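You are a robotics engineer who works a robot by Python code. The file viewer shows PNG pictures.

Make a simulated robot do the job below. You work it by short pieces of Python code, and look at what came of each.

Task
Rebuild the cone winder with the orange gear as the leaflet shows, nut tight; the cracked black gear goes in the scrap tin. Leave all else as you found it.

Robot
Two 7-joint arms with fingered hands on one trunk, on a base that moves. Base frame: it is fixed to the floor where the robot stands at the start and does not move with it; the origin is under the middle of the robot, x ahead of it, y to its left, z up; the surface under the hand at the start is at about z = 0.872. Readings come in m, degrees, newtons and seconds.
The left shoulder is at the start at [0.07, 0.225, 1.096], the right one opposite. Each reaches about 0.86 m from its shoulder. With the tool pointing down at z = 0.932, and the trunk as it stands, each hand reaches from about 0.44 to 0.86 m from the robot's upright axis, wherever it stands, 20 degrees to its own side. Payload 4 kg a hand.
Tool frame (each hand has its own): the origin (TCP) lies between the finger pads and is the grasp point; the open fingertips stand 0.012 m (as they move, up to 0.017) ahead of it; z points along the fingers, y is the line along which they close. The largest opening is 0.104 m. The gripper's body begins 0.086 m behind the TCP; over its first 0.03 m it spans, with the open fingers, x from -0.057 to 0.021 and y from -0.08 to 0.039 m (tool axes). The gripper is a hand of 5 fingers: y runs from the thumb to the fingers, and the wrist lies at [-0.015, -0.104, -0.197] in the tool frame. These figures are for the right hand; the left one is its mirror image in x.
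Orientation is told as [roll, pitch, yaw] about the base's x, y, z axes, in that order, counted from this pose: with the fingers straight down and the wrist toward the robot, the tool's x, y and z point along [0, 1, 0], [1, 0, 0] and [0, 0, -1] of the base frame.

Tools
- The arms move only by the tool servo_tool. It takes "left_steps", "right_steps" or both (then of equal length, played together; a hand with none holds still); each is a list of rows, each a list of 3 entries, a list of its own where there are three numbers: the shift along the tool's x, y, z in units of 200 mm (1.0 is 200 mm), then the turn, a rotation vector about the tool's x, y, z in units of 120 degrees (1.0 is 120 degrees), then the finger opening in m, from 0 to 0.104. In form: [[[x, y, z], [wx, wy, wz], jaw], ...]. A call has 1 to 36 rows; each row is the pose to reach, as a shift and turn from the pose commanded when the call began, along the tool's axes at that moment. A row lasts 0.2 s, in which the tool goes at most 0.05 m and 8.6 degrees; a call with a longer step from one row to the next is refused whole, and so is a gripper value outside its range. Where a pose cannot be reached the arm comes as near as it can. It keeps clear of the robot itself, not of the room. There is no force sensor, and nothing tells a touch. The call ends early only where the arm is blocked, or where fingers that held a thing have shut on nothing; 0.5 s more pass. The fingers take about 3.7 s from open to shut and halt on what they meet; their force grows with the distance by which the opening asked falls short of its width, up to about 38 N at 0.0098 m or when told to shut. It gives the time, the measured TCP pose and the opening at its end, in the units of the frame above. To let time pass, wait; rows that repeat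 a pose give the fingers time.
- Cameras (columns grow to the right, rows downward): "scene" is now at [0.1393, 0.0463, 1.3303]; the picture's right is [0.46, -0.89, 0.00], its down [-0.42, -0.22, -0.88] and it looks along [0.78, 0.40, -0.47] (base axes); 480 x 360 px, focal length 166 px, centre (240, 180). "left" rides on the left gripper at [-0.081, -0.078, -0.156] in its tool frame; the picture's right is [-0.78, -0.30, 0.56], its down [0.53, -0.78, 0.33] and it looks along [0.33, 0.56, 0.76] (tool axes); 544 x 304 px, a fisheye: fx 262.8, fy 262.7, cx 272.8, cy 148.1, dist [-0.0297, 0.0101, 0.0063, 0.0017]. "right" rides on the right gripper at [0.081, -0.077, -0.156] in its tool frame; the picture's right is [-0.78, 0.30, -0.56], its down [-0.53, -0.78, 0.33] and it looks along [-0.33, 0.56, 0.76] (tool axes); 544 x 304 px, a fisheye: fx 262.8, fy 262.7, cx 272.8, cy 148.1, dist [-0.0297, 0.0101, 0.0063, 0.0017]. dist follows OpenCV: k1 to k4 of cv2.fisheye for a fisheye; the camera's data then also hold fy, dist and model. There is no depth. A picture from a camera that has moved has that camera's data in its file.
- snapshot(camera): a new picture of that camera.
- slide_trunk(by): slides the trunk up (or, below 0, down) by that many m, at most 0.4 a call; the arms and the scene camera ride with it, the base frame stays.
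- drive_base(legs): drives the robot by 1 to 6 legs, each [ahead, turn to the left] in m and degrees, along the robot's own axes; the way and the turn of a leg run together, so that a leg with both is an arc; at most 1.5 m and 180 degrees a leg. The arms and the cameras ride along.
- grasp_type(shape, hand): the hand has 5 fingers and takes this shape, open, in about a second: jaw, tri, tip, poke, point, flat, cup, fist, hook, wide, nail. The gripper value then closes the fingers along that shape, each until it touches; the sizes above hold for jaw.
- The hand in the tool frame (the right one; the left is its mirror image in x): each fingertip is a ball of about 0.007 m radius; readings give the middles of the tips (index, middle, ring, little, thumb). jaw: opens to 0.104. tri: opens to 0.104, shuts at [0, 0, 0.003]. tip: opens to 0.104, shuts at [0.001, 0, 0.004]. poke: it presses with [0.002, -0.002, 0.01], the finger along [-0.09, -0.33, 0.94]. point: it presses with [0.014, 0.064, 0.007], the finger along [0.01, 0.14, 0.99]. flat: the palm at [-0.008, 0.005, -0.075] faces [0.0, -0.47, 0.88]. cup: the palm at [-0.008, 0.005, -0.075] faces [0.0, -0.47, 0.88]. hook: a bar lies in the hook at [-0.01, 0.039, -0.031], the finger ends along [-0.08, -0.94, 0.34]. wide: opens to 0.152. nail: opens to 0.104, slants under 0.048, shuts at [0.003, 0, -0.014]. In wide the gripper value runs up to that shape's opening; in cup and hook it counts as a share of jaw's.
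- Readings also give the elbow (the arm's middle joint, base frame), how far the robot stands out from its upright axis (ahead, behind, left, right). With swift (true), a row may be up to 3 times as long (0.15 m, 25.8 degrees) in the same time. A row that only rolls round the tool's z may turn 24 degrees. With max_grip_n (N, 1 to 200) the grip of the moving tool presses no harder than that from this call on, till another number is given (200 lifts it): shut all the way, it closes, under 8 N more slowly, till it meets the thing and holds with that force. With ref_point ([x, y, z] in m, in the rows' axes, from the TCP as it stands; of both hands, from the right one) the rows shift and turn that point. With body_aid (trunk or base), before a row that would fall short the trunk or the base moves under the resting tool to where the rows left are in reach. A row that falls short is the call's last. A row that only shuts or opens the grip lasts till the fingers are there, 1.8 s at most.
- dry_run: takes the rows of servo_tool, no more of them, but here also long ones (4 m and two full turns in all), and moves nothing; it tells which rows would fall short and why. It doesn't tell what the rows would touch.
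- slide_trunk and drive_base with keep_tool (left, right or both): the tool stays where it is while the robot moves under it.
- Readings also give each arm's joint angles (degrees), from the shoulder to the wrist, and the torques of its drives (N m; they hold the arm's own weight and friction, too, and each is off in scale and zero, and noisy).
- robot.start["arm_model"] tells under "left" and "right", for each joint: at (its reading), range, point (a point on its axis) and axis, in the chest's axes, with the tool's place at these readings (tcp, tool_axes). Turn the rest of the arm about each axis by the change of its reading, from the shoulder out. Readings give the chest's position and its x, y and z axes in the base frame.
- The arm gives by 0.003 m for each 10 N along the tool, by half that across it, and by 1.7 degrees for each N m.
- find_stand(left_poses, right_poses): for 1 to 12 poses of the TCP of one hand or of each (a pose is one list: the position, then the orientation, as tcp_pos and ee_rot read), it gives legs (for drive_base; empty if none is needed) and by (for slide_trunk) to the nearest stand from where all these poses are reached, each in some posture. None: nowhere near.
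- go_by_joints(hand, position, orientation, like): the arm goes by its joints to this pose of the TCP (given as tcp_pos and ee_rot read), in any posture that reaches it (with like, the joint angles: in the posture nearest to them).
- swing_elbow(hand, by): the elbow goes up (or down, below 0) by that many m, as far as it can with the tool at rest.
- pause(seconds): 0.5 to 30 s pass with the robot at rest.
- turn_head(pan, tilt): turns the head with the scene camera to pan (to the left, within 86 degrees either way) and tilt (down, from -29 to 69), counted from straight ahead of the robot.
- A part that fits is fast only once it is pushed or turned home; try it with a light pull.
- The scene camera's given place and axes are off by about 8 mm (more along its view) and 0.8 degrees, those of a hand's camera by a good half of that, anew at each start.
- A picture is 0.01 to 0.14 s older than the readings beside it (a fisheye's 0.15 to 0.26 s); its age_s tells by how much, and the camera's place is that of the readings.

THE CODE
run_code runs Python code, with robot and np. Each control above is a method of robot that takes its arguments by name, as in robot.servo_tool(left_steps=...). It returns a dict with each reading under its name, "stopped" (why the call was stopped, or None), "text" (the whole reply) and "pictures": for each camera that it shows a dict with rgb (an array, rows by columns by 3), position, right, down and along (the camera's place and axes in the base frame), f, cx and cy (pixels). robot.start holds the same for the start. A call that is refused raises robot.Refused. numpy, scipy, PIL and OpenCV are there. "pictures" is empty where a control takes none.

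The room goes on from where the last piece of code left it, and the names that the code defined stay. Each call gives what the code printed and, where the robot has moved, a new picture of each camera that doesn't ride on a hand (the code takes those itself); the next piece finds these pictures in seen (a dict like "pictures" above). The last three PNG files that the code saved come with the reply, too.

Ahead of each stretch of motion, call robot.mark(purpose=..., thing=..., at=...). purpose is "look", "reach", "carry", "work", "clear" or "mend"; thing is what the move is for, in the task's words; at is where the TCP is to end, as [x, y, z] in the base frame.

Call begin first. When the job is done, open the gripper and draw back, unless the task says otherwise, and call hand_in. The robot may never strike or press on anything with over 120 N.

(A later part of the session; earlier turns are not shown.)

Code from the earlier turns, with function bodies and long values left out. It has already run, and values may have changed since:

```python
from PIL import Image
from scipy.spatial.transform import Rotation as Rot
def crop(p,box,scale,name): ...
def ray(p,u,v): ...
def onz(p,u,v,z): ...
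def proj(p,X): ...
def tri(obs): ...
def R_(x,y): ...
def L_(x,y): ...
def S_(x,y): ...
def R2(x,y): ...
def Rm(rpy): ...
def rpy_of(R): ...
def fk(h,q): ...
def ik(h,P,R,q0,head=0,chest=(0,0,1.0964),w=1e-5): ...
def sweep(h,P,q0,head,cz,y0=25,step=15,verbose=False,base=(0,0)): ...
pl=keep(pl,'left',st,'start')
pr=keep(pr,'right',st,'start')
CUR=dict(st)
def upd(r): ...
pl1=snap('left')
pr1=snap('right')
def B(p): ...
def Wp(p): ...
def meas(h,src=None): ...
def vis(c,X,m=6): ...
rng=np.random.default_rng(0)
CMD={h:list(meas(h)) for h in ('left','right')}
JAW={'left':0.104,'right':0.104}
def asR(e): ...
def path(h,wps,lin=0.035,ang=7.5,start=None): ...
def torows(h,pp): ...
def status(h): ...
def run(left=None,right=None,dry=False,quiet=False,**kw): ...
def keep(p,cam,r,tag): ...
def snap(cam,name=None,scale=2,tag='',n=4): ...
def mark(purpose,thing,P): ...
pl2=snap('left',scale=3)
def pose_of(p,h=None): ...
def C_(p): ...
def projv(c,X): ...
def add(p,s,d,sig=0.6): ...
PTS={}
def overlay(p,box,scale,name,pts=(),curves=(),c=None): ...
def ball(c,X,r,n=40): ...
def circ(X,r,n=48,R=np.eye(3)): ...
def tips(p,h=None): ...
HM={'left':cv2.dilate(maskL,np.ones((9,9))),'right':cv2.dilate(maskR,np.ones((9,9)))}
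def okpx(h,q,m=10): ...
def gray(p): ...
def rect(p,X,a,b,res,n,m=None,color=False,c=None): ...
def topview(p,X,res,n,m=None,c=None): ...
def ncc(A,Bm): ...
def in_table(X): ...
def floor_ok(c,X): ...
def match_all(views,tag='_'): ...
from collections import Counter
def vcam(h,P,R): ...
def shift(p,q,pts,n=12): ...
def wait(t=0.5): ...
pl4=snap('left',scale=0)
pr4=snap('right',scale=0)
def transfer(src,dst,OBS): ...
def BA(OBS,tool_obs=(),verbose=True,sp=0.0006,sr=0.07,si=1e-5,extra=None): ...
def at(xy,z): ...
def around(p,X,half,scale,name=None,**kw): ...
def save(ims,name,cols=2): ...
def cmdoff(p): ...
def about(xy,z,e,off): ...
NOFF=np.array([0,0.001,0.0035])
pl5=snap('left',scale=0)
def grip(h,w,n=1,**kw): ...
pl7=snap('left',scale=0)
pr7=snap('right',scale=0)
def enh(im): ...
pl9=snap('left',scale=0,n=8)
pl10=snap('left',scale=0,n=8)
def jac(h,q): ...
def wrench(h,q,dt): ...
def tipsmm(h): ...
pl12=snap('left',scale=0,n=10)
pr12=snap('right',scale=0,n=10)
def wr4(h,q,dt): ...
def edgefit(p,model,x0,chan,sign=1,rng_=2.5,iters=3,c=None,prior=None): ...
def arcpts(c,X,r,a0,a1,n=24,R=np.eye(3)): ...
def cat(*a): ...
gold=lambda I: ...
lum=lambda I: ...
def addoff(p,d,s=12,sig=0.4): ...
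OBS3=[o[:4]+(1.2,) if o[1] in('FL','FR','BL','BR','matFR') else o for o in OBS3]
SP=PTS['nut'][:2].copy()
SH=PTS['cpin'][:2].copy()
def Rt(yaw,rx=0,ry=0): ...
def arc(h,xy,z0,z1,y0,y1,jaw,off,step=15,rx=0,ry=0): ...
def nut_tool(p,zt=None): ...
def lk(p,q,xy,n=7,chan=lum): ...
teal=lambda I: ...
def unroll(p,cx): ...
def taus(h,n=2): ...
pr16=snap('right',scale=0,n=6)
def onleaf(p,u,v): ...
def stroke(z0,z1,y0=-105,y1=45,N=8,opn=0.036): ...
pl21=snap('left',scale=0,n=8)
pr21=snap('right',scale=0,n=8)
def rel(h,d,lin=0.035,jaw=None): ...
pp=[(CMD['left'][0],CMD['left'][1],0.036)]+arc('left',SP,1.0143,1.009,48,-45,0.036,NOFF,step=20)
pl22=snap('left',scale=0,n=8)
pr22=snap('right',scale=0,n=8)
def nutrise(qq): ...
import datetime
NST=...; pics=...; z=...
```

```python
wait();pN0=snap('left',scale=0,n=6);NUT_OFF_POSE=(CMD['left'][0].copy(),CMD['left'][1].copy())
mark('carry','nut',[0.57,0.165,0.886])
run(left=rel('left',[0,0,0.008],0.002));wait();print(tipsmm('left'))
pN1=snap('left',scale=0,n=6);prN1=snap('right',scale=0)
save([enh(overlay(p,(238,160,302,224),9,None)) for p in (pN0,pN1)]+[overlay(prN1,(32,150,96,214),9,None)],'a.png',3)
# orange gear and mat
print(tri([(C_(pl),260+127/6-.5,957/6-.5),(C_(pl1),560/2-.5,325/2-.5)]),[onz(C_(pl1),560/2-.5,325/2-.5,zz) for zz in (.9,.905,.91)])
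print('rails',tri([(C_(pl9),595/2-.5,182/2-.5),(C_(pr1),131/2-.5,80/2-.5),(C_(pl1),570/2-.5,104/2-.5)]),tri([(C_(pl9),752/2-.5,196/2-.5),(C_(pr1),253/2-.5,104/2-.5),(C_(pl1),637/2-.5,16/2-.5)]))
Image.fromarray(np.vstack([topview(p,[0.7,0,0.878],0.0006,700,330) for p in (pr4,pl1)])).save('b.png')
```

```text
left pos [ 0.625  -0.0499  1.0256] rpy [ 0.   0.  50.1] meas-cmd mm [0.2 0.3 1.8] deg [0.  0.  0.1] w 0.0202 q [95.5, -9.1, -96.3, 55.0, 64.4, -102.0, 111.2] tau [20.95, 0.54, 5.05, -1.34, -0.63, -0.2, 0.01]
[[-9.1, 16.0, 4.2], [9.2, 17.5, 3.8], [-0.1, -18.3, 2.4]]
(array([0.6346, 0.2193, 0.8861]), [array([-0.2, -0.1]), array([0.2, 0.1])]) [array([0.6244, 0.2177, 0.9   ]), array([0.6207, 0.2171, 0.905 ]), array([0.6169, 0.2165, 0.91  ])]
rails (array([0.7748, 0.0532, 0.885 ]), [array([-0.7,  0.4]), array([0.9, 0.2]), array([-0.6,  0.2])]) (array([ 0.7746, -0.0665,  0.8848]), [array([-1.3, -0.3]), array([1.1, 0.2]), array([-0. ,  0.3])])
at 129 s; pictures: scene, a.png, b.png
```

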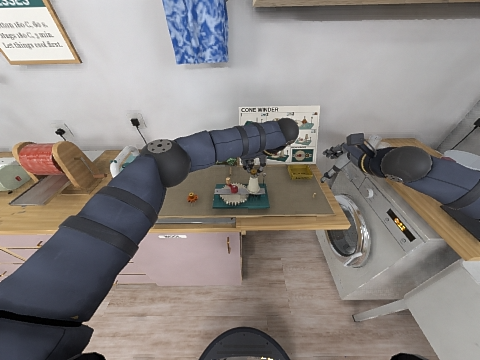

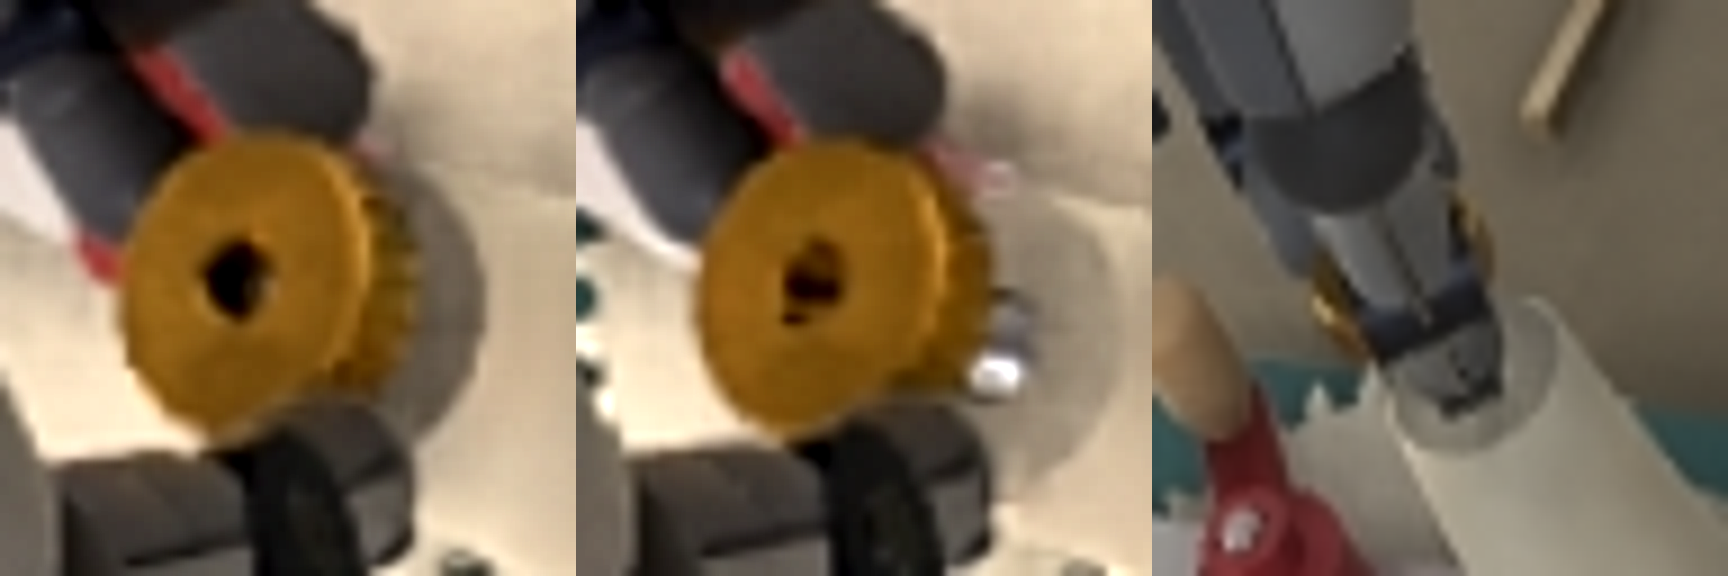

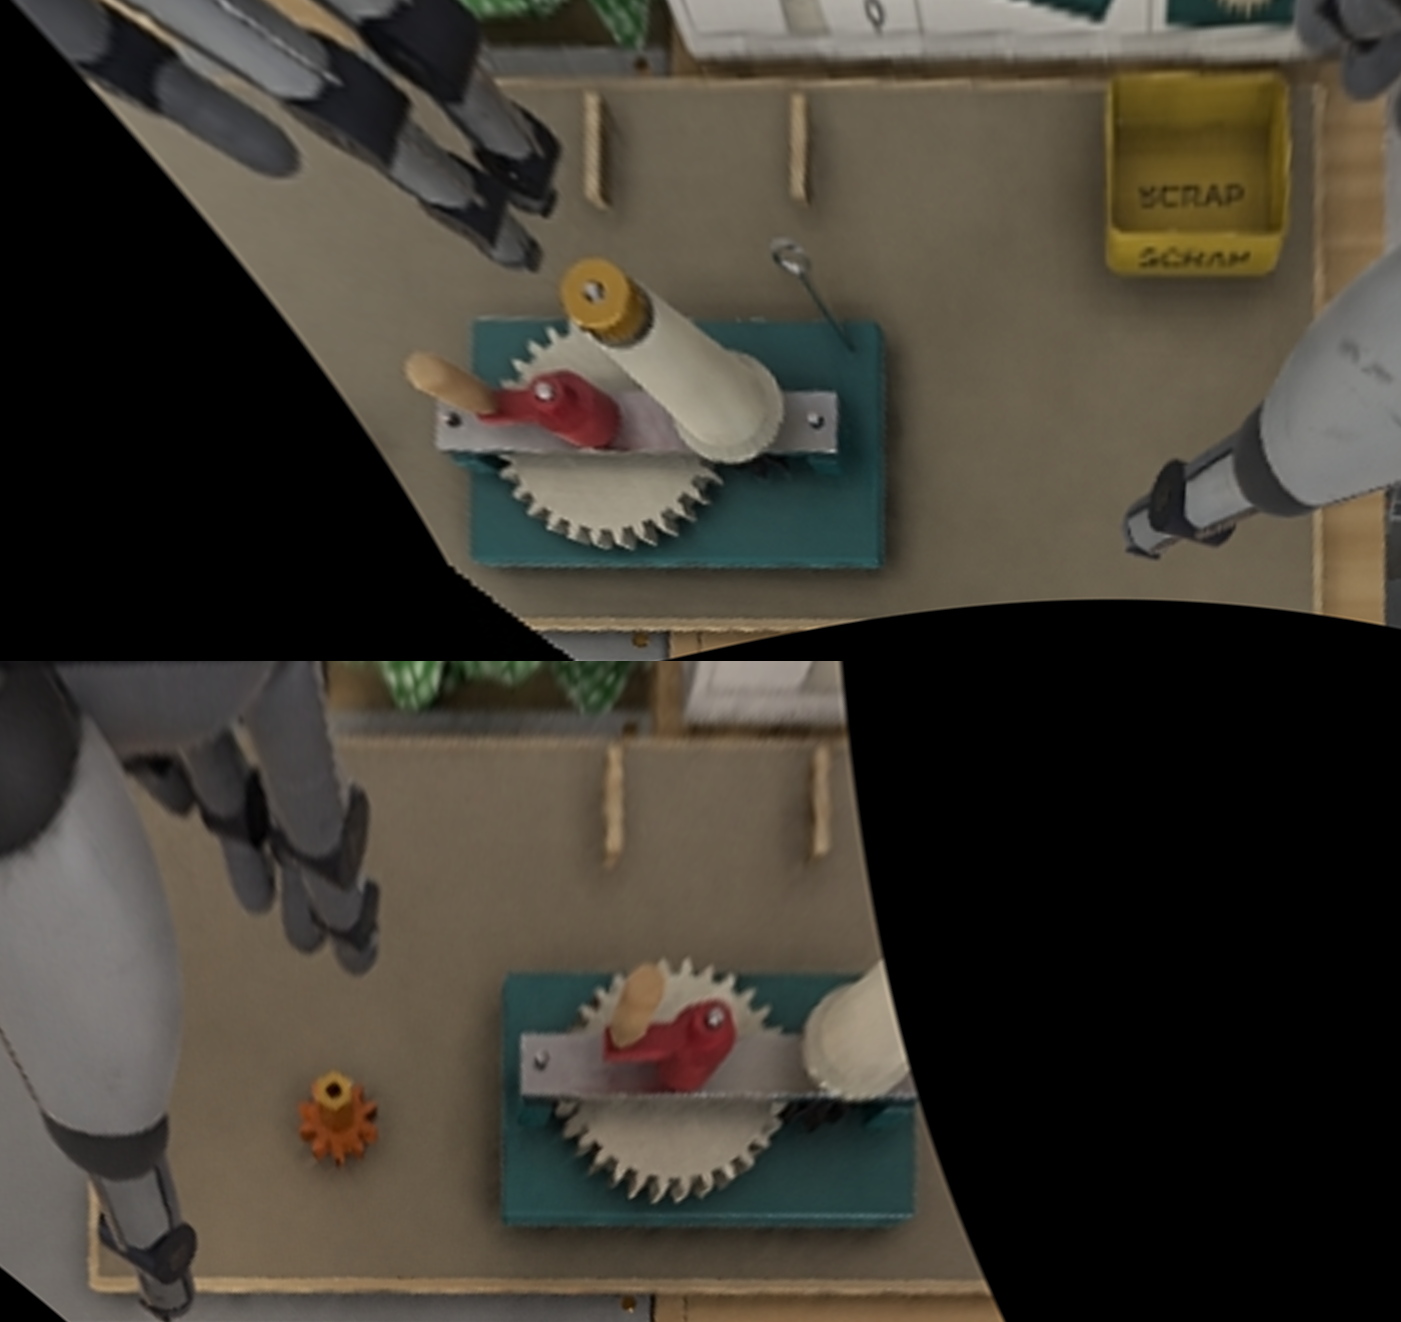

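```python
def linepts(A,Bp,O,n=20):
    A=np.array(A,float);Bp=np.array(Bp,float);t=np.linspace(0,1,n)[:,None];d=(Bp-A)/np.linalg.norm(Bp-A)
    return A+(Bp-A)*t,np.tile(d,(n,1)),np.tile(np.array(O,float),(n,1))
for p in (pl12,pr4,pl5,pr1,pl2,pl7):
    x,e=edgefit(p,lambda x,c:linepts([0.53,x[0],0.876],[0.60,x[0],0.876],[0,-1,0]),[-0.367],lum,-1,rng_=3);c=C_(p)
    print('right edge',p['id'],x,round(e,2),'dv/dz',(c['position'][1]-x[0])/(c['position'][2]-.876))
for p in (pl9,pr4,pr1,pl1):
    x,e=edgefit(p,lambda x,c:linepts([x[0],0.07,0.876],[x[0],0.11,0.876],[1,0,0]),[0.85],lum,-1,rng_=3);c=C_(p)
    print('back edge',p['id'],x,round(e,2),'du/dz',(c['position'][0]-x[0])/(c['position'][2]-.876))
for p in (pl9,pr4,pr1,pl1,pl5,pl7):
    x,e=edgefit(p,lambda x,c:linepts([x[0],-0.04,0.876],[x[0],0.03,0.876],[-1,0,0]),[0.526],lum,-1,rng_=3);c=C_(p)
    print('front edge',p['id'],x,round(e,2),'du/dz',(c['position'][0]-x[0])/(c['position'][2]-.876))
save([overlay(p,(0,0,150,230),4,None) for p in (pr12,pr16,pr7)],'a.png',3)
```

```text
right edge 26 [-0.3713] 0.06 dv/dz 1.111458314603184
right edge 13 [-0.3686] 0.35 dv/dz 0.3394700577033974
right edge 14 [-0.3723] 0.11 dv/dz 1.4799862052633013
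right edge 4 [-0.3701] 0.18 dv/dz 0.7243542478068056
code31:13: RuntimeWarning: invalid value encountered in divide
  w=(k>0)*(k<len(ts)-1)*np.clip(mx/np.percentile(mx,60),0,1)
Traceback (most recent call last):
  File "code48", line 6, in <module>
    x,e=edgefit(p,lambda x,c:linepts([0.53,x[0],0.876],[0.60,x[0],0.876],[0,-1,0]),[-0.367],lum,-1,rng_=3);c=C_(p)
        ~~~~~~~^^^^^^^^^^^^^^^^^^^^^^^^^^^^^^^^^^^^^^^^^^^^^^^^^^^^^^^^^^^^^^^^^^^^^^^^^^^^^^^^^^^^^^^^^^^
  File "code31", line 19, in edgefit
    s=least_squares(f,x,loss='soft_l1',f_scale=0.3,x_scale=1e-3);x=s.x
ValueError: Residuals are not finite in the initial point.
at 129 s; pictures: none, as the robot has not moved
```

```python
for p in (pl9,pr4,pr1,pl1):
    x,e=edgefit(p,lambda x,c:linepts([x[0],0.07,0.879],[x[0],0.11,0.879],[1,0,0]),[0.846],lum,-1,rng_=3);c=C_(p)
    print('back edge',p['id'],x,round(e,2),'du/dz',(c['position'][0]-x[0])/(c['position'][2]-.876))
for p in (pl9,pr4,pr1,pl1,pl5,pl7):
    x,e=edgefit(p,lambda x,c:linepts([x[0],-0.02,0.879],[x[0],0.03,0.879],[-1,0,0]),[0.526],lum,-1,rng_=3);c=C_(p)
    print('front edge',p['id'],x,round(e,2),'du/dz',(c['position'][0]-x[0])/(c['position'][2]-.876))
def axis_pts(p,h='left'):
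    P,R=pose_of(p,h);return [P+R@np.array([0,0,-k*0.01]) for k in range(0,11)]
save([overlay(p,(0,0,150,230),4,None,pts=axis_pts(p)) for p in (pr12,pr16,pr7)],'a.png',3)
```

```text
back edge 21 [0.8453] 0.07 du/dz -0.7539156177134856
back edge 13 [0.8442] 0.13 du/dz -1.0647469037202903
back edge 4 [0.8446] 0.09 du/dz -0.9852994397158538
back edge 3 [0.8439] 0.11 du/dz -1.3804330942866467
front edge 21 [0.5263] 0.09 du/dz 0.3493463991567631
front edge 13 [0.5269] 0.62 du/dz -0.18996823473046567
front edge 4 [0.5267] 0.17 du/dz -0.15043459498004327
front edge 3 [0.527] 0.18 du/dz -0.3915053025527545
front edge 14 [0.5266] 0.1 du/dz 0.13196182503334777
front edge 17 [0.5269] 0.18 du/dz -0.0169690974502712
at 129 s; pictures: a.png
```

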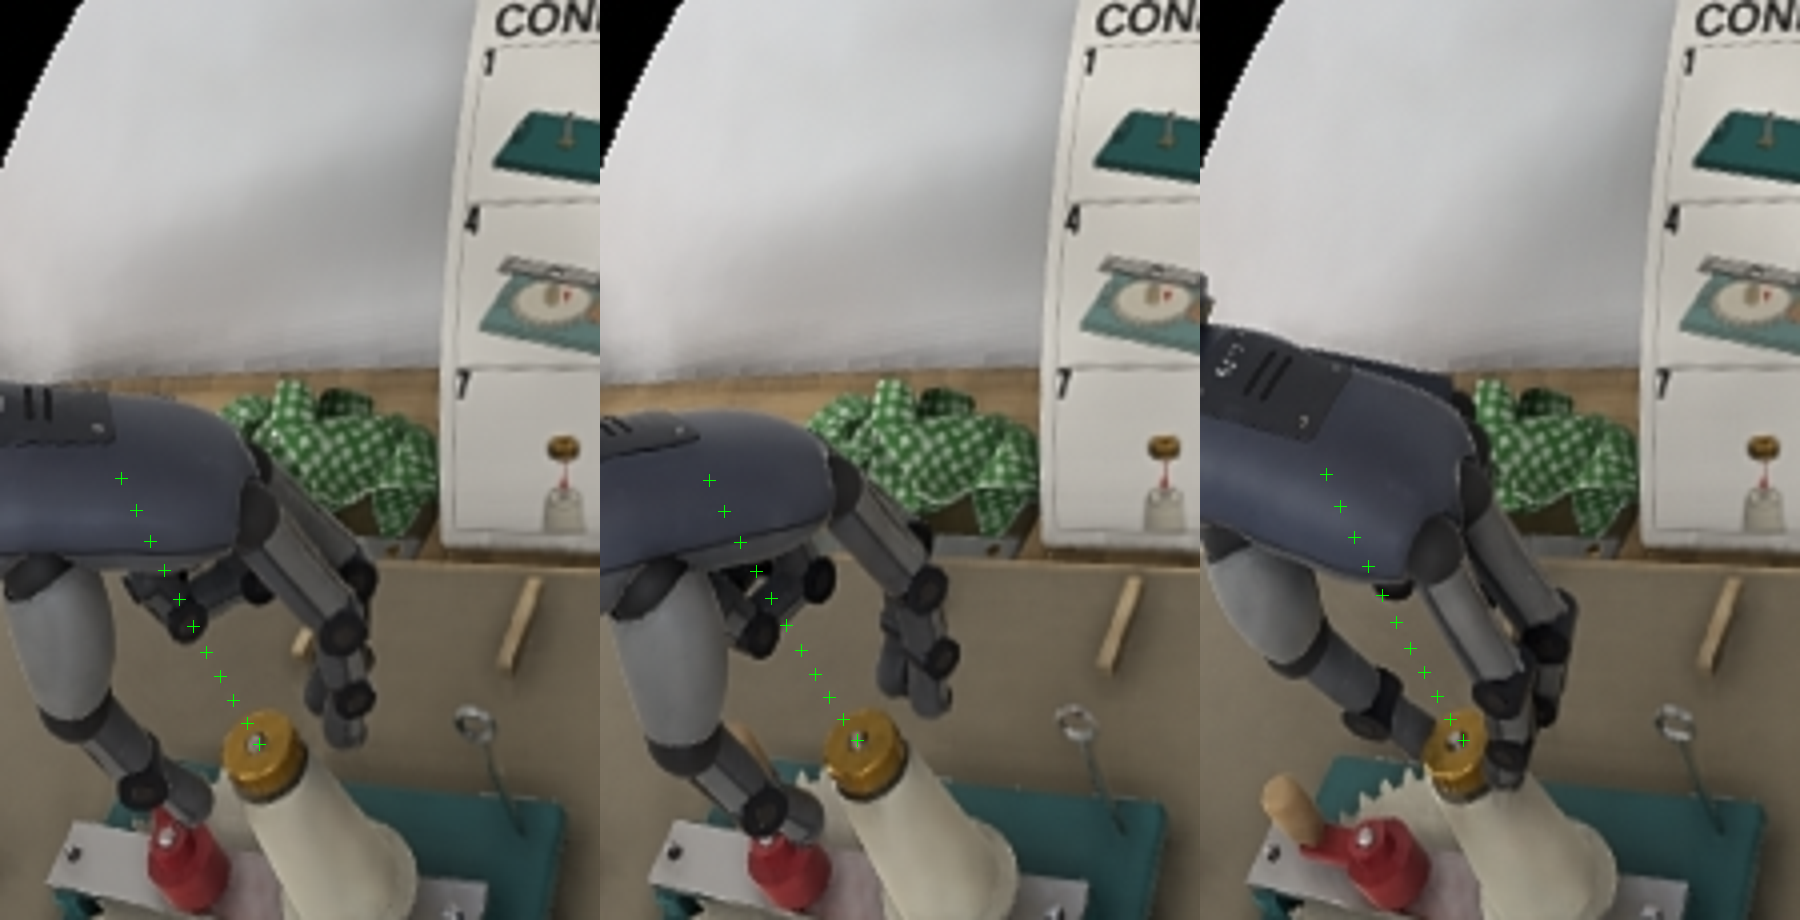

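```python
ZM=0.878
def flow(h,pts,e=None,jaw=None,vmax=0.04,v0=0.012,v1=0.008,acc=0.012,rot=(0.0,1.0),rad=0.04,amax=7.5,start=None):
    """rounded polyline with a speed ramp; the turn and the opening run along it"""
    P0,Ra=CMD[h];j0=JAW[h]
    if start is not None: P0,Ra,j0=start
    Rb=Ra if e is None else asR(e);j1=j0 if jaw is None else jaw
    W=[P0]+[np.array(p,float) for p in pts];D=[W[0]]
    for i in range(1,len(W)-1):
        a=W[i-1]-W[i];b=W[i+1]-W[i];la=np.linalg.norm(a);lb=np.linalg.norm(b)
        A=W[i]+a/la*min(rad,la*.5);Bq=W[i]+b/lb*min(rad,lb*.5)
        D+=[(1-t)**2*A+2*t*(1-t)*W[i]+t*t*Bq for t in np.linspace(0,1,12)]
    D=np.array(D+[W[-1]]);S=np.r_[0,np.cumsum(np.linalg.norm(np.diff(D,axis=0),axis=1))];L=S[-1]
    rv=Rot.from_matrix(Ra.T@Rb).as_rotvec();ang=np.degrees(np.linalg.norm(rv))
    vr=amax/max(ang,1e-6)*L*(rot[1]-rot[0])
    ss=np.linspace(0,L,400);v=np.minimum(np.minimum(np.sqrt(v0**2+2*acc*ss),np.sqrt(v1**2+2*acc*(L-ss))),vmax)
    v=np.where((ss>=rot[0]*L)&(ss<=rot[1]*L),np.minimum(v,vr),v)
    T=np.r_[0,np.cumsum(np.diff(ss)/((v[1:]+v[:-1])/2))];n=int(np.ceil(T[-1]));out=[]
    for s in np.interp(np.linspace(0,T[-1],n+1)[1:],T,ss):
        f=np.clip((s/L-rot[0])/(rot[1]-rot[0]),0,1)
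        out.append((np.array([np.interp(s,S,D[:,k]) for k in range(3)]),Ra@Rot.from_rotvec(rv*f).as_matrix(),j0+(j1-j0)*f))
    return out
NUTP=np.array([0.60,0.31])
mark('carry','nut',at(NUTP,0.889))
pp=flow('left',[CMD['left'][0]+[0,0,0.025],[0.61,0.14,1.03],at(NUTP,0.96),at(NUTP,0.898)],-10,rot=(0.05,0.85))
run(left=pp,dry=True);run(left=pp);wait();status('left')
pl23=snap('left',scale=3)
```

```text
14 rows every row is in reach
left fingertips at the last pose, as now bent (base frame): [[0.43, 0.53, 0.895], [0.426, 0.548, 0.895], [0.402, 0.558, 0.964], [0.397, 0.569, 0.969], [0.395, 0.53, 0.896]]
left pos [0.5973 0.3105 0.8981] rpy [-0.   0.2 -9.7] meas-cmd mm [-2.7  0.5  0.1] deg [0.03 0.2  0.3 ] w 0.0202 q [84.6, 61.6, -102.1, 96.7, 61.8, -42.2, 39.8] tau [15.2, 0.41, 7.69, -0.06, -0.19, 0.81, -0.06]
left pos [0.5973 0.3105 0.8978] rpy [-0.   0.3 -9.7] meas-cmd mm [-2.7  0.5 -0.2] deg [0.05 0.3  0.3 ] w 0.0202 q [84.6, 61.6, -102.2, 96.7, 61.8, -42.2, 39.8] tau [15.54, 0.71, 7.78, 0.22, -0.29, 0.69, -0.04]
at 133 s; pictures: scene, left.png
```

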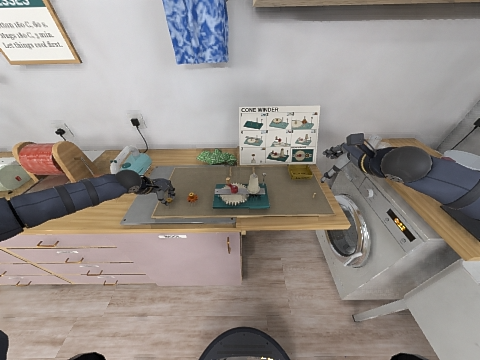

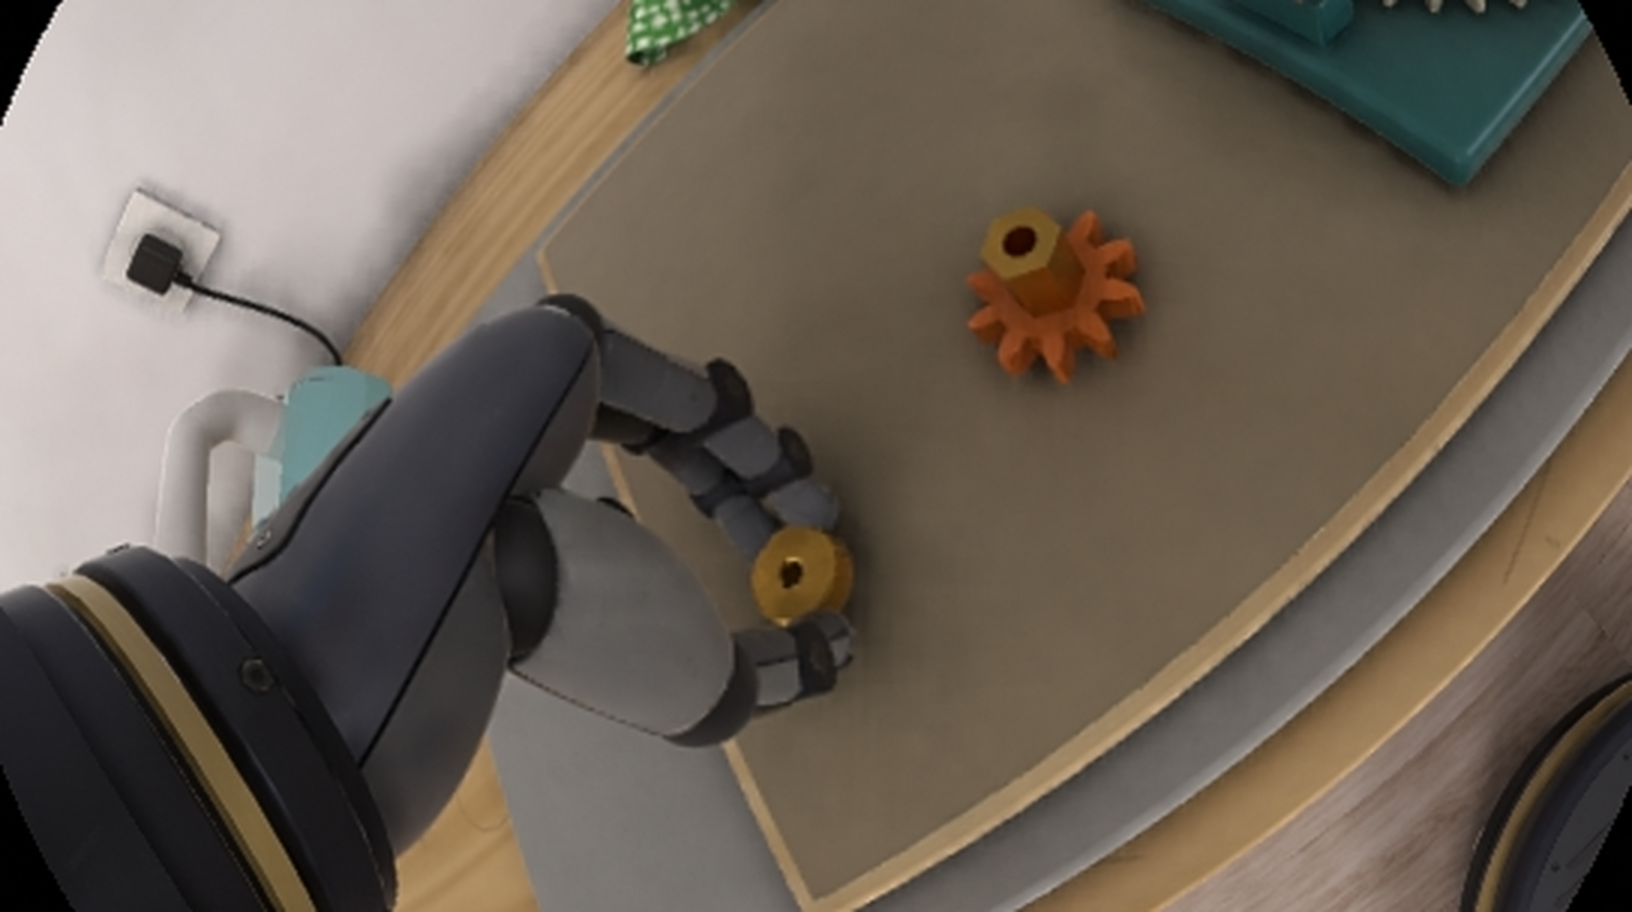

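```python
run(left=path('left',[(at(NUTP,0.8892),None,None)],lin=0.003))
r=grip('left',0.036);wait();status('left');pl24=snap('left',scale=0)
NUT_SET=(CMD['left'][0].copy(),CMD['left'][1].copy())
def visible(h,c,X,m=6):
    u,v=projv(c,X)[0]
    return m<u<544-m and m<v<304-m and np.hypot(u-272,v-148)<280 and not HM[h][int(v),int(u)]
wind=[np.array(x) for x in ([0.625,-0.05,1.05],[0.625,-0.05,0.9],[0.625,-0.1,0.92],[0.625,0.1,0.92],[0.625,0.03,0.97])]
res=[]
for i in range(5000):
    P=np.array([rng.uniform(.54,.68),rng.uniform(.22,.32),rng.uniform(.96,1.06)]);e=[rng.uniform(-35,0),rng.uniform(-25,5),rng.uniform(-50,10)]
    c=vcam('left',P,Rm(e))
    if c['position'][1]<0.24: continue
    if all(visible('left',c,x) for x in wind): res.append((np.linalg.norm(c['position']-[.625,-.05,.97])+0.001*np.hypot(e[0],e[1]),P,e,c['position']))
res.sort(key=lambda x:x[0])
for s_,P,e,cp in res[:8]:
    q,er=ik('left',P,Rm(e),np.array(CUR['left_joint angles']),0,(0,0,1.206));print(round(s_,3),P,np.round(e),cp,np.round(q),round(er,4))
save([overlay(p,(228,150,308,230),8,None) for p in (pl23,pl24)],'a.png')
```

```text
left pos [0.5977 0.3098 0.8936] rpy [ -0.2  -0.2 -10. ] meas-cmd mm [-2.3 -0.2  4.4] deg [-0.23 -0.16 -0.  ] w 0.0203 q [83.8, 61.2, -102.1, 96.1, 61.1, -41.2, 40.3] tau [12.84, 1.91, 5.49, 0.38, -0.13, 0.07, -0.09]
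left pos [0.5982 0.31   0.8932] rpy [-0.1  0.1 -9.9] meas-cmd mm [-1.8  0.   4. ] deg [-0.08  0.12  0.1 ] w 0.0396 q [83.8, 61.2, -102.1, 96.1, 61.3, -41.5, 40.1] tau [13.84, 0.24, 5.56, -0.45, -0.29, 0.57, -0.08]
left pos [0.5992 0.3099 0.893 ] rpy [-0.1  0.  -9.9] meas-cmd mm [-0.8 -0.1  3.8] deg [-0.1   0.02  0.1 ] w 0.0317 q [83.8, 61.2, -102.1, 96.0, 61.1, -41.2, 40.2] tau [13.28, 1.55, 5.91, 0.58, -0.02, 0.06, -0.11]
0.374 [0.6471 0.2308 0.961 ] [-28.   2. -14.] [0.5715 0.2457 1.1417] [ 76.  51. -81.  76. 103. -47.  12.] 0.0
0.381 [0.6387 0.2423 0.9796] [-25.   4. -10.] [0.5672 0.2429 1.1626] [ 82.  53. -86.  80.  98. -48.  21.] 0.0
0.381 [0.6344 0.2252 0.9726] [-32.   3.  -6.] [0.5595 0.2404 1.1537] [ 79.  55. -86.  85.  98. -41.  28.] 0.0
0.382 [0.6581 0.2351 0.9867] [-25.  -4. -13.] [0.5618 0.2458 1.1577] [ 79.  53. -82.  79. 100. -42.  13.] 0.0
0.384 [0.6648 0.2327 0.9932] [-23.  -7. -19.] [0.5584 0.2502 1.1576] [ 77.  52. -78.  77. 103. -44.   2.] 0.0
0.387 [0.6479 0.2414 0.9979] [-27.  -6.  -3.] [0.5442 0.2403 1.1648] [ 84.  59. -91.  90.  86. -34.  37.] 0.0
0.387 [0.6603 0.2237 0.9922] [-31.  -5.  -9.] [0.5618 0.2436 1.1611] [ 77.  54. -82.  82. 100. -38.  19.] 0.0
0.391 [0.6619 0.2445 0.994 ] [-24.  -8. -15.] [0.5541 0.2562 1.1579] [ 78.  54. -81.  80. 100. -40.   9.] 0.0
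at 136 s; pictures: scene, a.png
```

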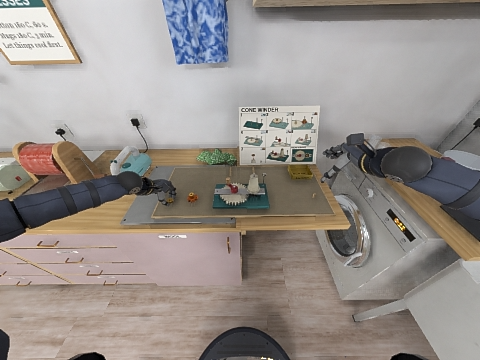

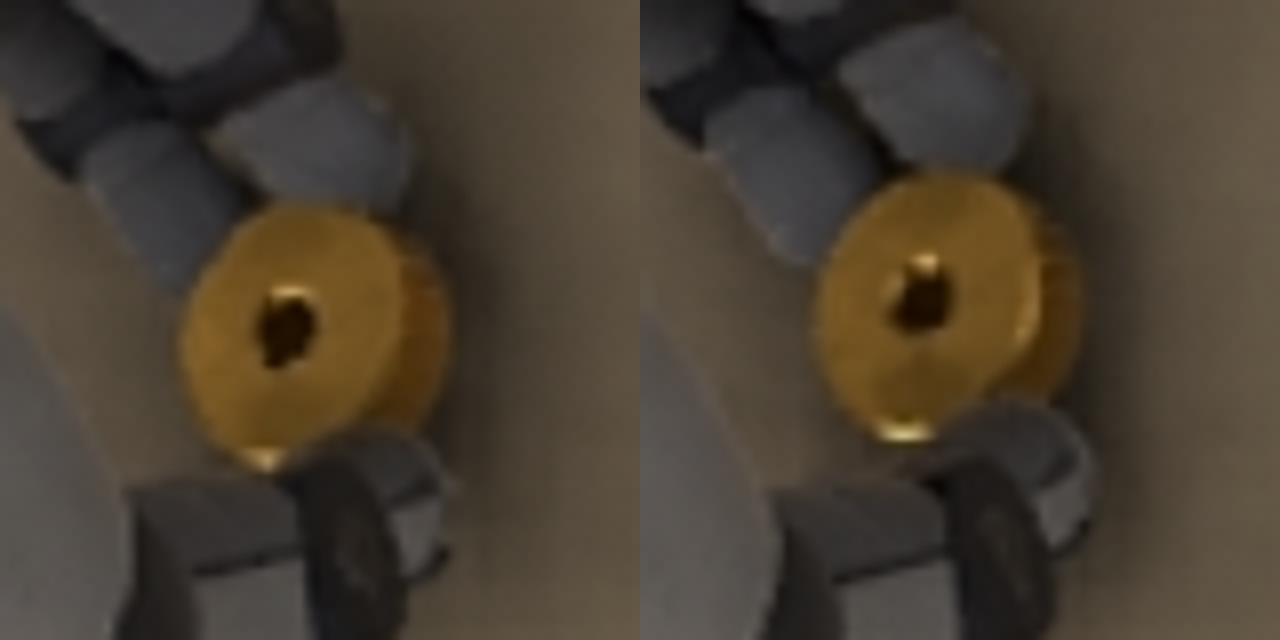

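```python
print(tipsmm('left'))
LW=([0.64,0.235,0.985],(-25,-3,-15))
mark('clear','nut',LW[0])
pp=path('left',[(at(NUTP,0.896),None,0.046),(at(NUTP,0.90),None,0.05)],lin=0.004)
run(left=pp);wait();status('left');pl25=snap('left',scale=0);print(tipsmm('left'))
save([overlay(p,(228,150,308,230),8,None) for p in (pl24,pl25)],'a.png')
```

```text
[[-7.9, 22.0, 3.8], [8.4, 22.7, 2.8], [-0.1, -19.3, 2.0]]
left pos [0.5981 0.3096 0.9012] rpy [  0.    0.2 -10. ] meas-cmd mm [-1.9 -0.4  1.2] deg [ 0.03  0.2  -0.  ] w 0.0505 q [84.7, 61.6, -101.6, 96.7, 62.3, -42.7, 39.4] tau [15.53, 1.32, 7.88, 0.1, -0.21, 0.61, -0.03]
left pos [0.5981 0.3097 0.901 ] rpy [ 0.   0.2 -9.9] meas-cmd mm [-1.9 -0.3  1. ] deg [0.03 0.2  0.1 ] w 0.0503 q [84.7, 61.6, -101.6, 96.7, 62.3, -42.7, 39.4] tau [15.18, 0.74, 7.76, 0.19, -0.26, 0.67, -0.02]
[[-9.4, 31.7, 4.4], [9.3, 32.2, 3.3], [-0.3, -33.6, 3.1]]
at 138 s; pictures: scene, a.png
```

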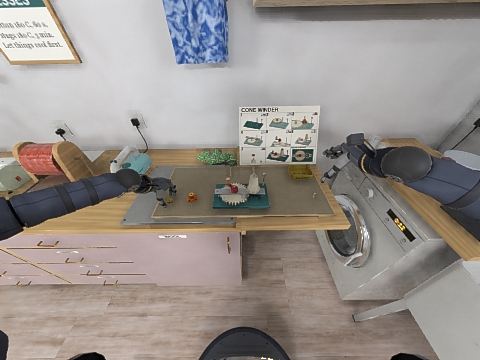

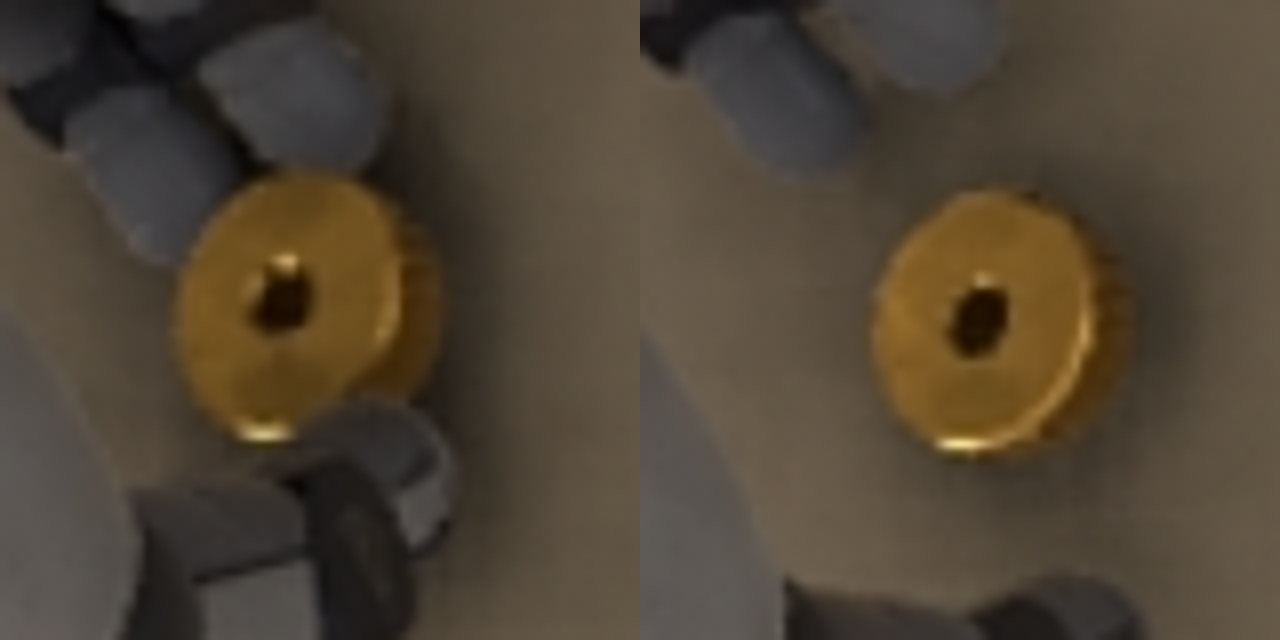

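```python
ZM=0.8805
pp=flow('left',[at(NUTP,0.97),LW[0]],LW[1],0.06,rot=(0.25,1),vmax=0.03)
run(left=pp)
mark('reach','cone',at(SP,0.98))
r=upd(robot.grasp_type(shape='tri',hand='right'));print(r['right_fingertips'])
CMD['right'][0]=CMD['right'][0]+[-0.001,0.0003,-0.001]
pp=flow('right',[at(SP+[0,-0.05],1.07),at(SP,1.04)],-10,0.056,vmax=0.035,rot=(0,0.92))
run(right=pp,dry=True);run(right=pp);wait();status('right')
pr26=snap('right',scale=2,n=6);pl26=snap('left',scale=2,n=6)
for yaw in (-50,-60,-70):
    print(yaw,[np.round(x,3) for x in ik('right',at(SH,0.933),Rm([0,0,yaw]),np.array(CUR['right_joint angles']),0,(0,0,1.206))])
```

```text
left pos [0.6419 0.2365 0.9865] rpy [-25.2  -3.  -15.1] meas-cmd mm [1.9 1.5 1.5] deg [-0.19  0.05 -0.11] w 0.0594 q [84.4, 55.8, -90.5, 82.7, 105.0, -40.5, 11.6] tau [17.2, 1.08, 7.67, 0.45, 0.19, 1.01, -0.01]
[[0.0089, 0.0585, 0.0036], [-0.0085, 0.0591, 0.0033], [-0.0251, -0.0072, -0.0521], [-0.0365, -0.0088, -0.0572], [0.0001, -0.0595, 0.0014]]
9 rows every row is in reach
right fingertips at the last pose, as now bent (base frame): [[0.641, 0.244, 1.038], [0.646, 0.227, 1.037], [0.586, 0.194, 1.093], [0.588, 0.183, 1.099], [0.53, 0.205, 1.039]]
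right pos [ 0.6267 -0.0466  1.0438] rpy [  0.   -0.1 -10. ] meas-cmd mm [1.3 2.8 3.8] deg [-0.02 -0.1  -0.  ] w 0.0524 q [88.3, 19.7, -81.7, 88.0, -127.9, 88.6, -104.5] tau [18.71, -0.76, 7.99, 0.33, -0.79, -0.16, -0.06]
right pos [ 0.6268 -0.0464  1.0437] rpy [  0.   -0.1 -10. ] meas-cmd mm [1.4 3.  3.7] deg [-0.02 -0.1  -0.  ] w 0.0554 q [88.3, 19.8, -81.7, 88.1, -128.0, 88.6, -104.5] tau [18.95, -0.43, 8.12, 0.9, -0.74, -0.14, 0.01]
-50 [array([  79.241,   -6.956,  -86.89 ,   56.221, -135.75 ,  101.796,
        -69.851]), np.float64(0.0)]
-60 [array([  79.354,  -11.331,  -86.119,   47.758, -134.708,  104.79 ,
        -64.632]), np.float64(0.0)]
-70 [array([  79.733,  -16.519,  -85.351,   36.967, -133.546,  106.549,
        -60.35 ]), np.float64(0.0)]
at 143 s; pictures: scene, right.png, left.png
```

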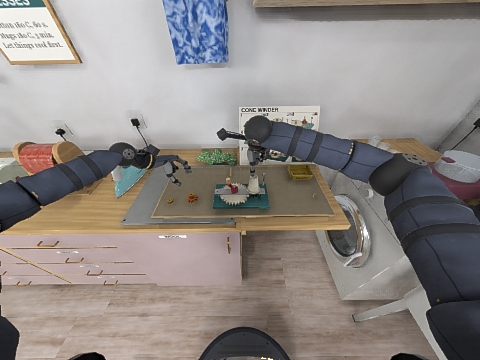

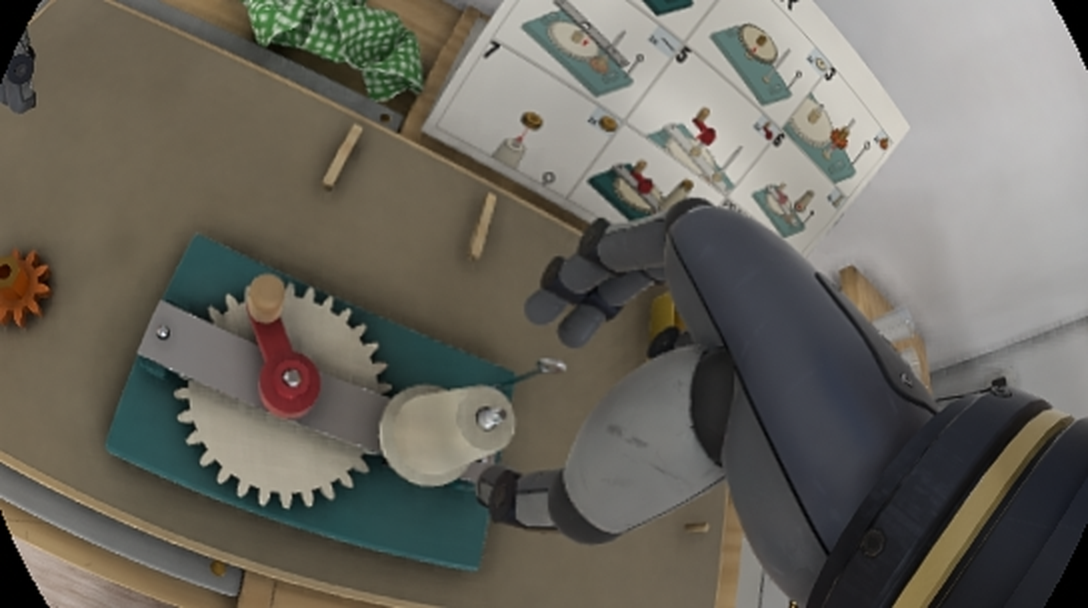

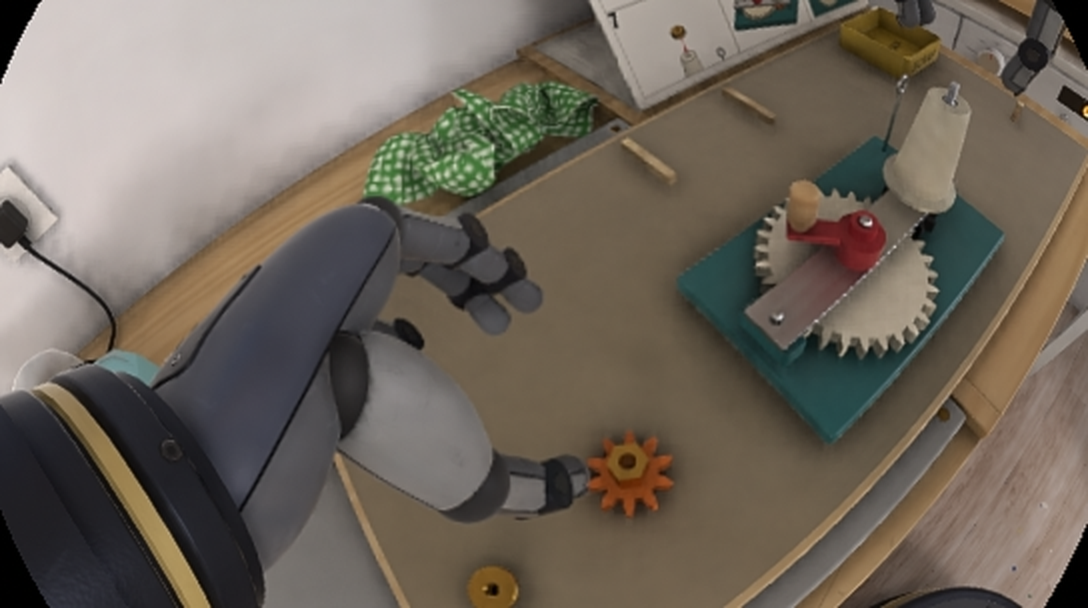

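```python
names=['cpin','lpin','nut','screw','peg']
rows=[]
for p in (pr26,pl26):
    for n in names: rows.append(around(p,PTS[n],10,12,pts=[PTS[n]]))
save(rows,'a.png',5)
for n in list(PTS):
    if n.startswith('_'): del PTS[n]
views=[pr4,pr26,pl12,pl9,pl2,pl4,pl5,pl10,pr1,pl1,pl,pr,pl7,pl26,pl23,pl25]
AUTO=[o[:4]+(0.2,) for o in match_all(views)]
print(Counter((o[0],o[1][:4]) for o in AUTO if o[0]>30))
```

```text
leaf 50
floor 46
Counter({(70, '_lea'): 32, (71, '_flo'): 4, (71, '_lea'): 3})
at 143 s; pictures: a.png
```

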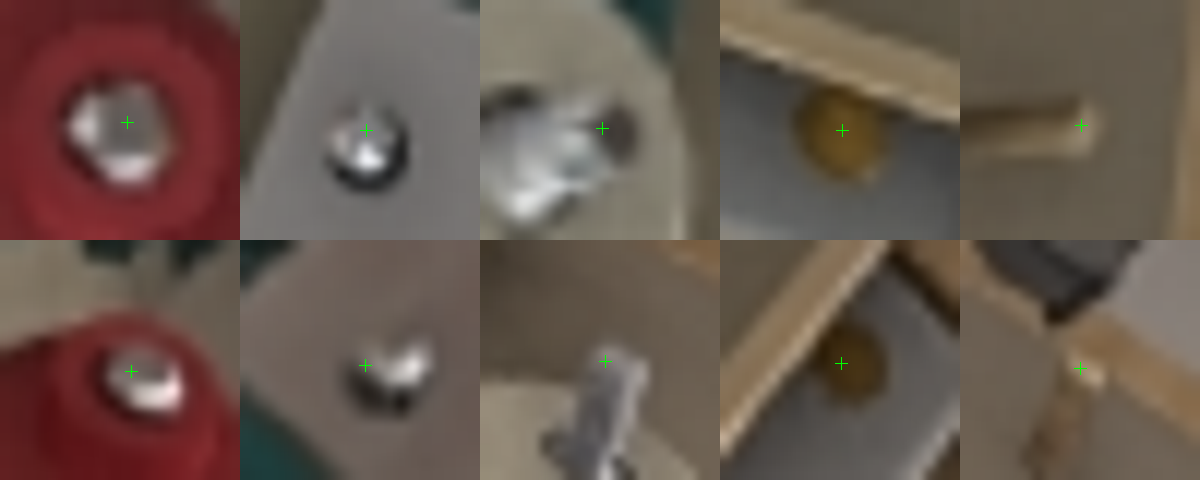

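```python
OBS3+=addoff(pr26,dict(cpin=(-5,9),lpin=(0,14),screw=(-1,6),peg=(2,3)))+addoff(pl26,dict(cpin=(12,4),lpin=(25,5),screw=(10,1),peg=(3,4)))
zprior=lambda X,poses:np.array([(X['nut'][2]-1.012)/0.001])
s=BA(OBS3+AUTO,sp=0.0008,sr=0.08,extra=zprior)
SP=PTS['nut'][:2].copy();SH=PTS['cpin'][:2].copy()
print(cmdoff(pr26),cmdoff(pl26))
cur=[circ(at(SP,1.002),.014),circ(at(SP,1.013),.002,12),circ(at(SP,0.931),.0275),circ(at(SP,0.927),.0275),circ(at(SH,0.945),.008,24),circ(at(SH,0.936),.016),circ(at(SH,0.919),.016)]
save([around(p,at(SP+[0,.03],0.96),70,5,curves=cur+[ball(C_(p),t,.007) for t in tips(pr26)]) for p in (pr26,pl26)],'a.png')
overlay(pr26,(215,110,345,290),6,'b.png',curves=[ball(C_(pr26),t,.007) for t in tips(pr26)]);
```

```text
cost 321.9368720633657 648
left [-6.1 -6.1 -0.7] [0.55 0.05 0.13] sd [0.5 0.5 1. ] [0.05 0.05 0.1 ] intr [-0. -0.  0.] [0. 0. 0.]
right [-1.7  3.  -1.7] [0.24 0.03 0.26] sd [0.7 0.7 1.1] [0.07 0.07 0.1 ] intr [ 0. -0.  0.] [0. 0. 0.]
1 left [-0.1  0.  -0.4] [ 0.08  0.02 -0.02]
2 right [-0.2 -0.4  0.2] [-0.06  0.04  0.02]
3 left [-0.3  0.6 -0.2] [-0.01  0.02  0.01]
4 right [-0.2  0.6  0.2] [-0.02 -0.01  0.01]
8 left [ 0.4 -1.8 -0.6] [ 0.23  0.13 -0.15]
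12 left [-0.4  0.4  0.2] [ 0.05  0.05 -0.  ]
13 right [ 0.4  0.4 -0.3] [ 0.01 -0.01  0.02]
14 left [-0.   0.4 -0.4] [-0.05 -0.06  0.04]
17 left [0.1 0.3 0.4] [-0.02  0.07 -0.02]
21 left [-0.3 -0.6 -0. ] [ 0.02 -0.   -0.01]
22 left [-0.1 -1.1  0.3] [ 0.02 -0.04  0.03]
26 left [ 0.1 -0.4 -0.5] [-0.05  0.    0.02]
70 right [ 0.3 -0.4  0.2] [ 0.06 -0.   -0.05]
71 left [0.7 0.3 0.5] [-0.   -0.07 -0.02]
BL [0.6938 0.1179 0.8951] [1.7 1.3 1.7]
BR [ 0.6947 -0.1135  0.8949] [1.9 1.5 1.8]
FL [0.556  0.1203 0.8949] [1.1 0.9 1.7]
FR [ 0.5571 -0.1126  0.8949] [0.9 1.  1.6]
cpin [0.6254 0.0314 0.9465] [0.5 0.4 0.9]
lpin [0.6258 0.1063 0.9203] [0.6 0.6 1.1]
matFR [ 0.5213 -0.3703  0.8793] [1.6 6.4 7.5]
nut [ 0.6253 -0.0496  1.0113] [0.4 0.4 0.8]
peg [ 0.6142 -0.3152  0.9037] [0.8 1.6 1.4]
rpin [ 0.6249 -0.0887  0.9209] [0.5 0.5 1. ]
screw [0.5146 0.0407 0.8735] [0.4 0.4 0.9]
(array([0.0018, 0.0025, 0.0026]), array([ 0.0617, -0.1586,  0.034 ])) (array([0.0025, 0.0017, 0.0024]), array([-0.0584, -0.0283, -0.1067]))
at 143 s; pictures: a.png, b.png
```

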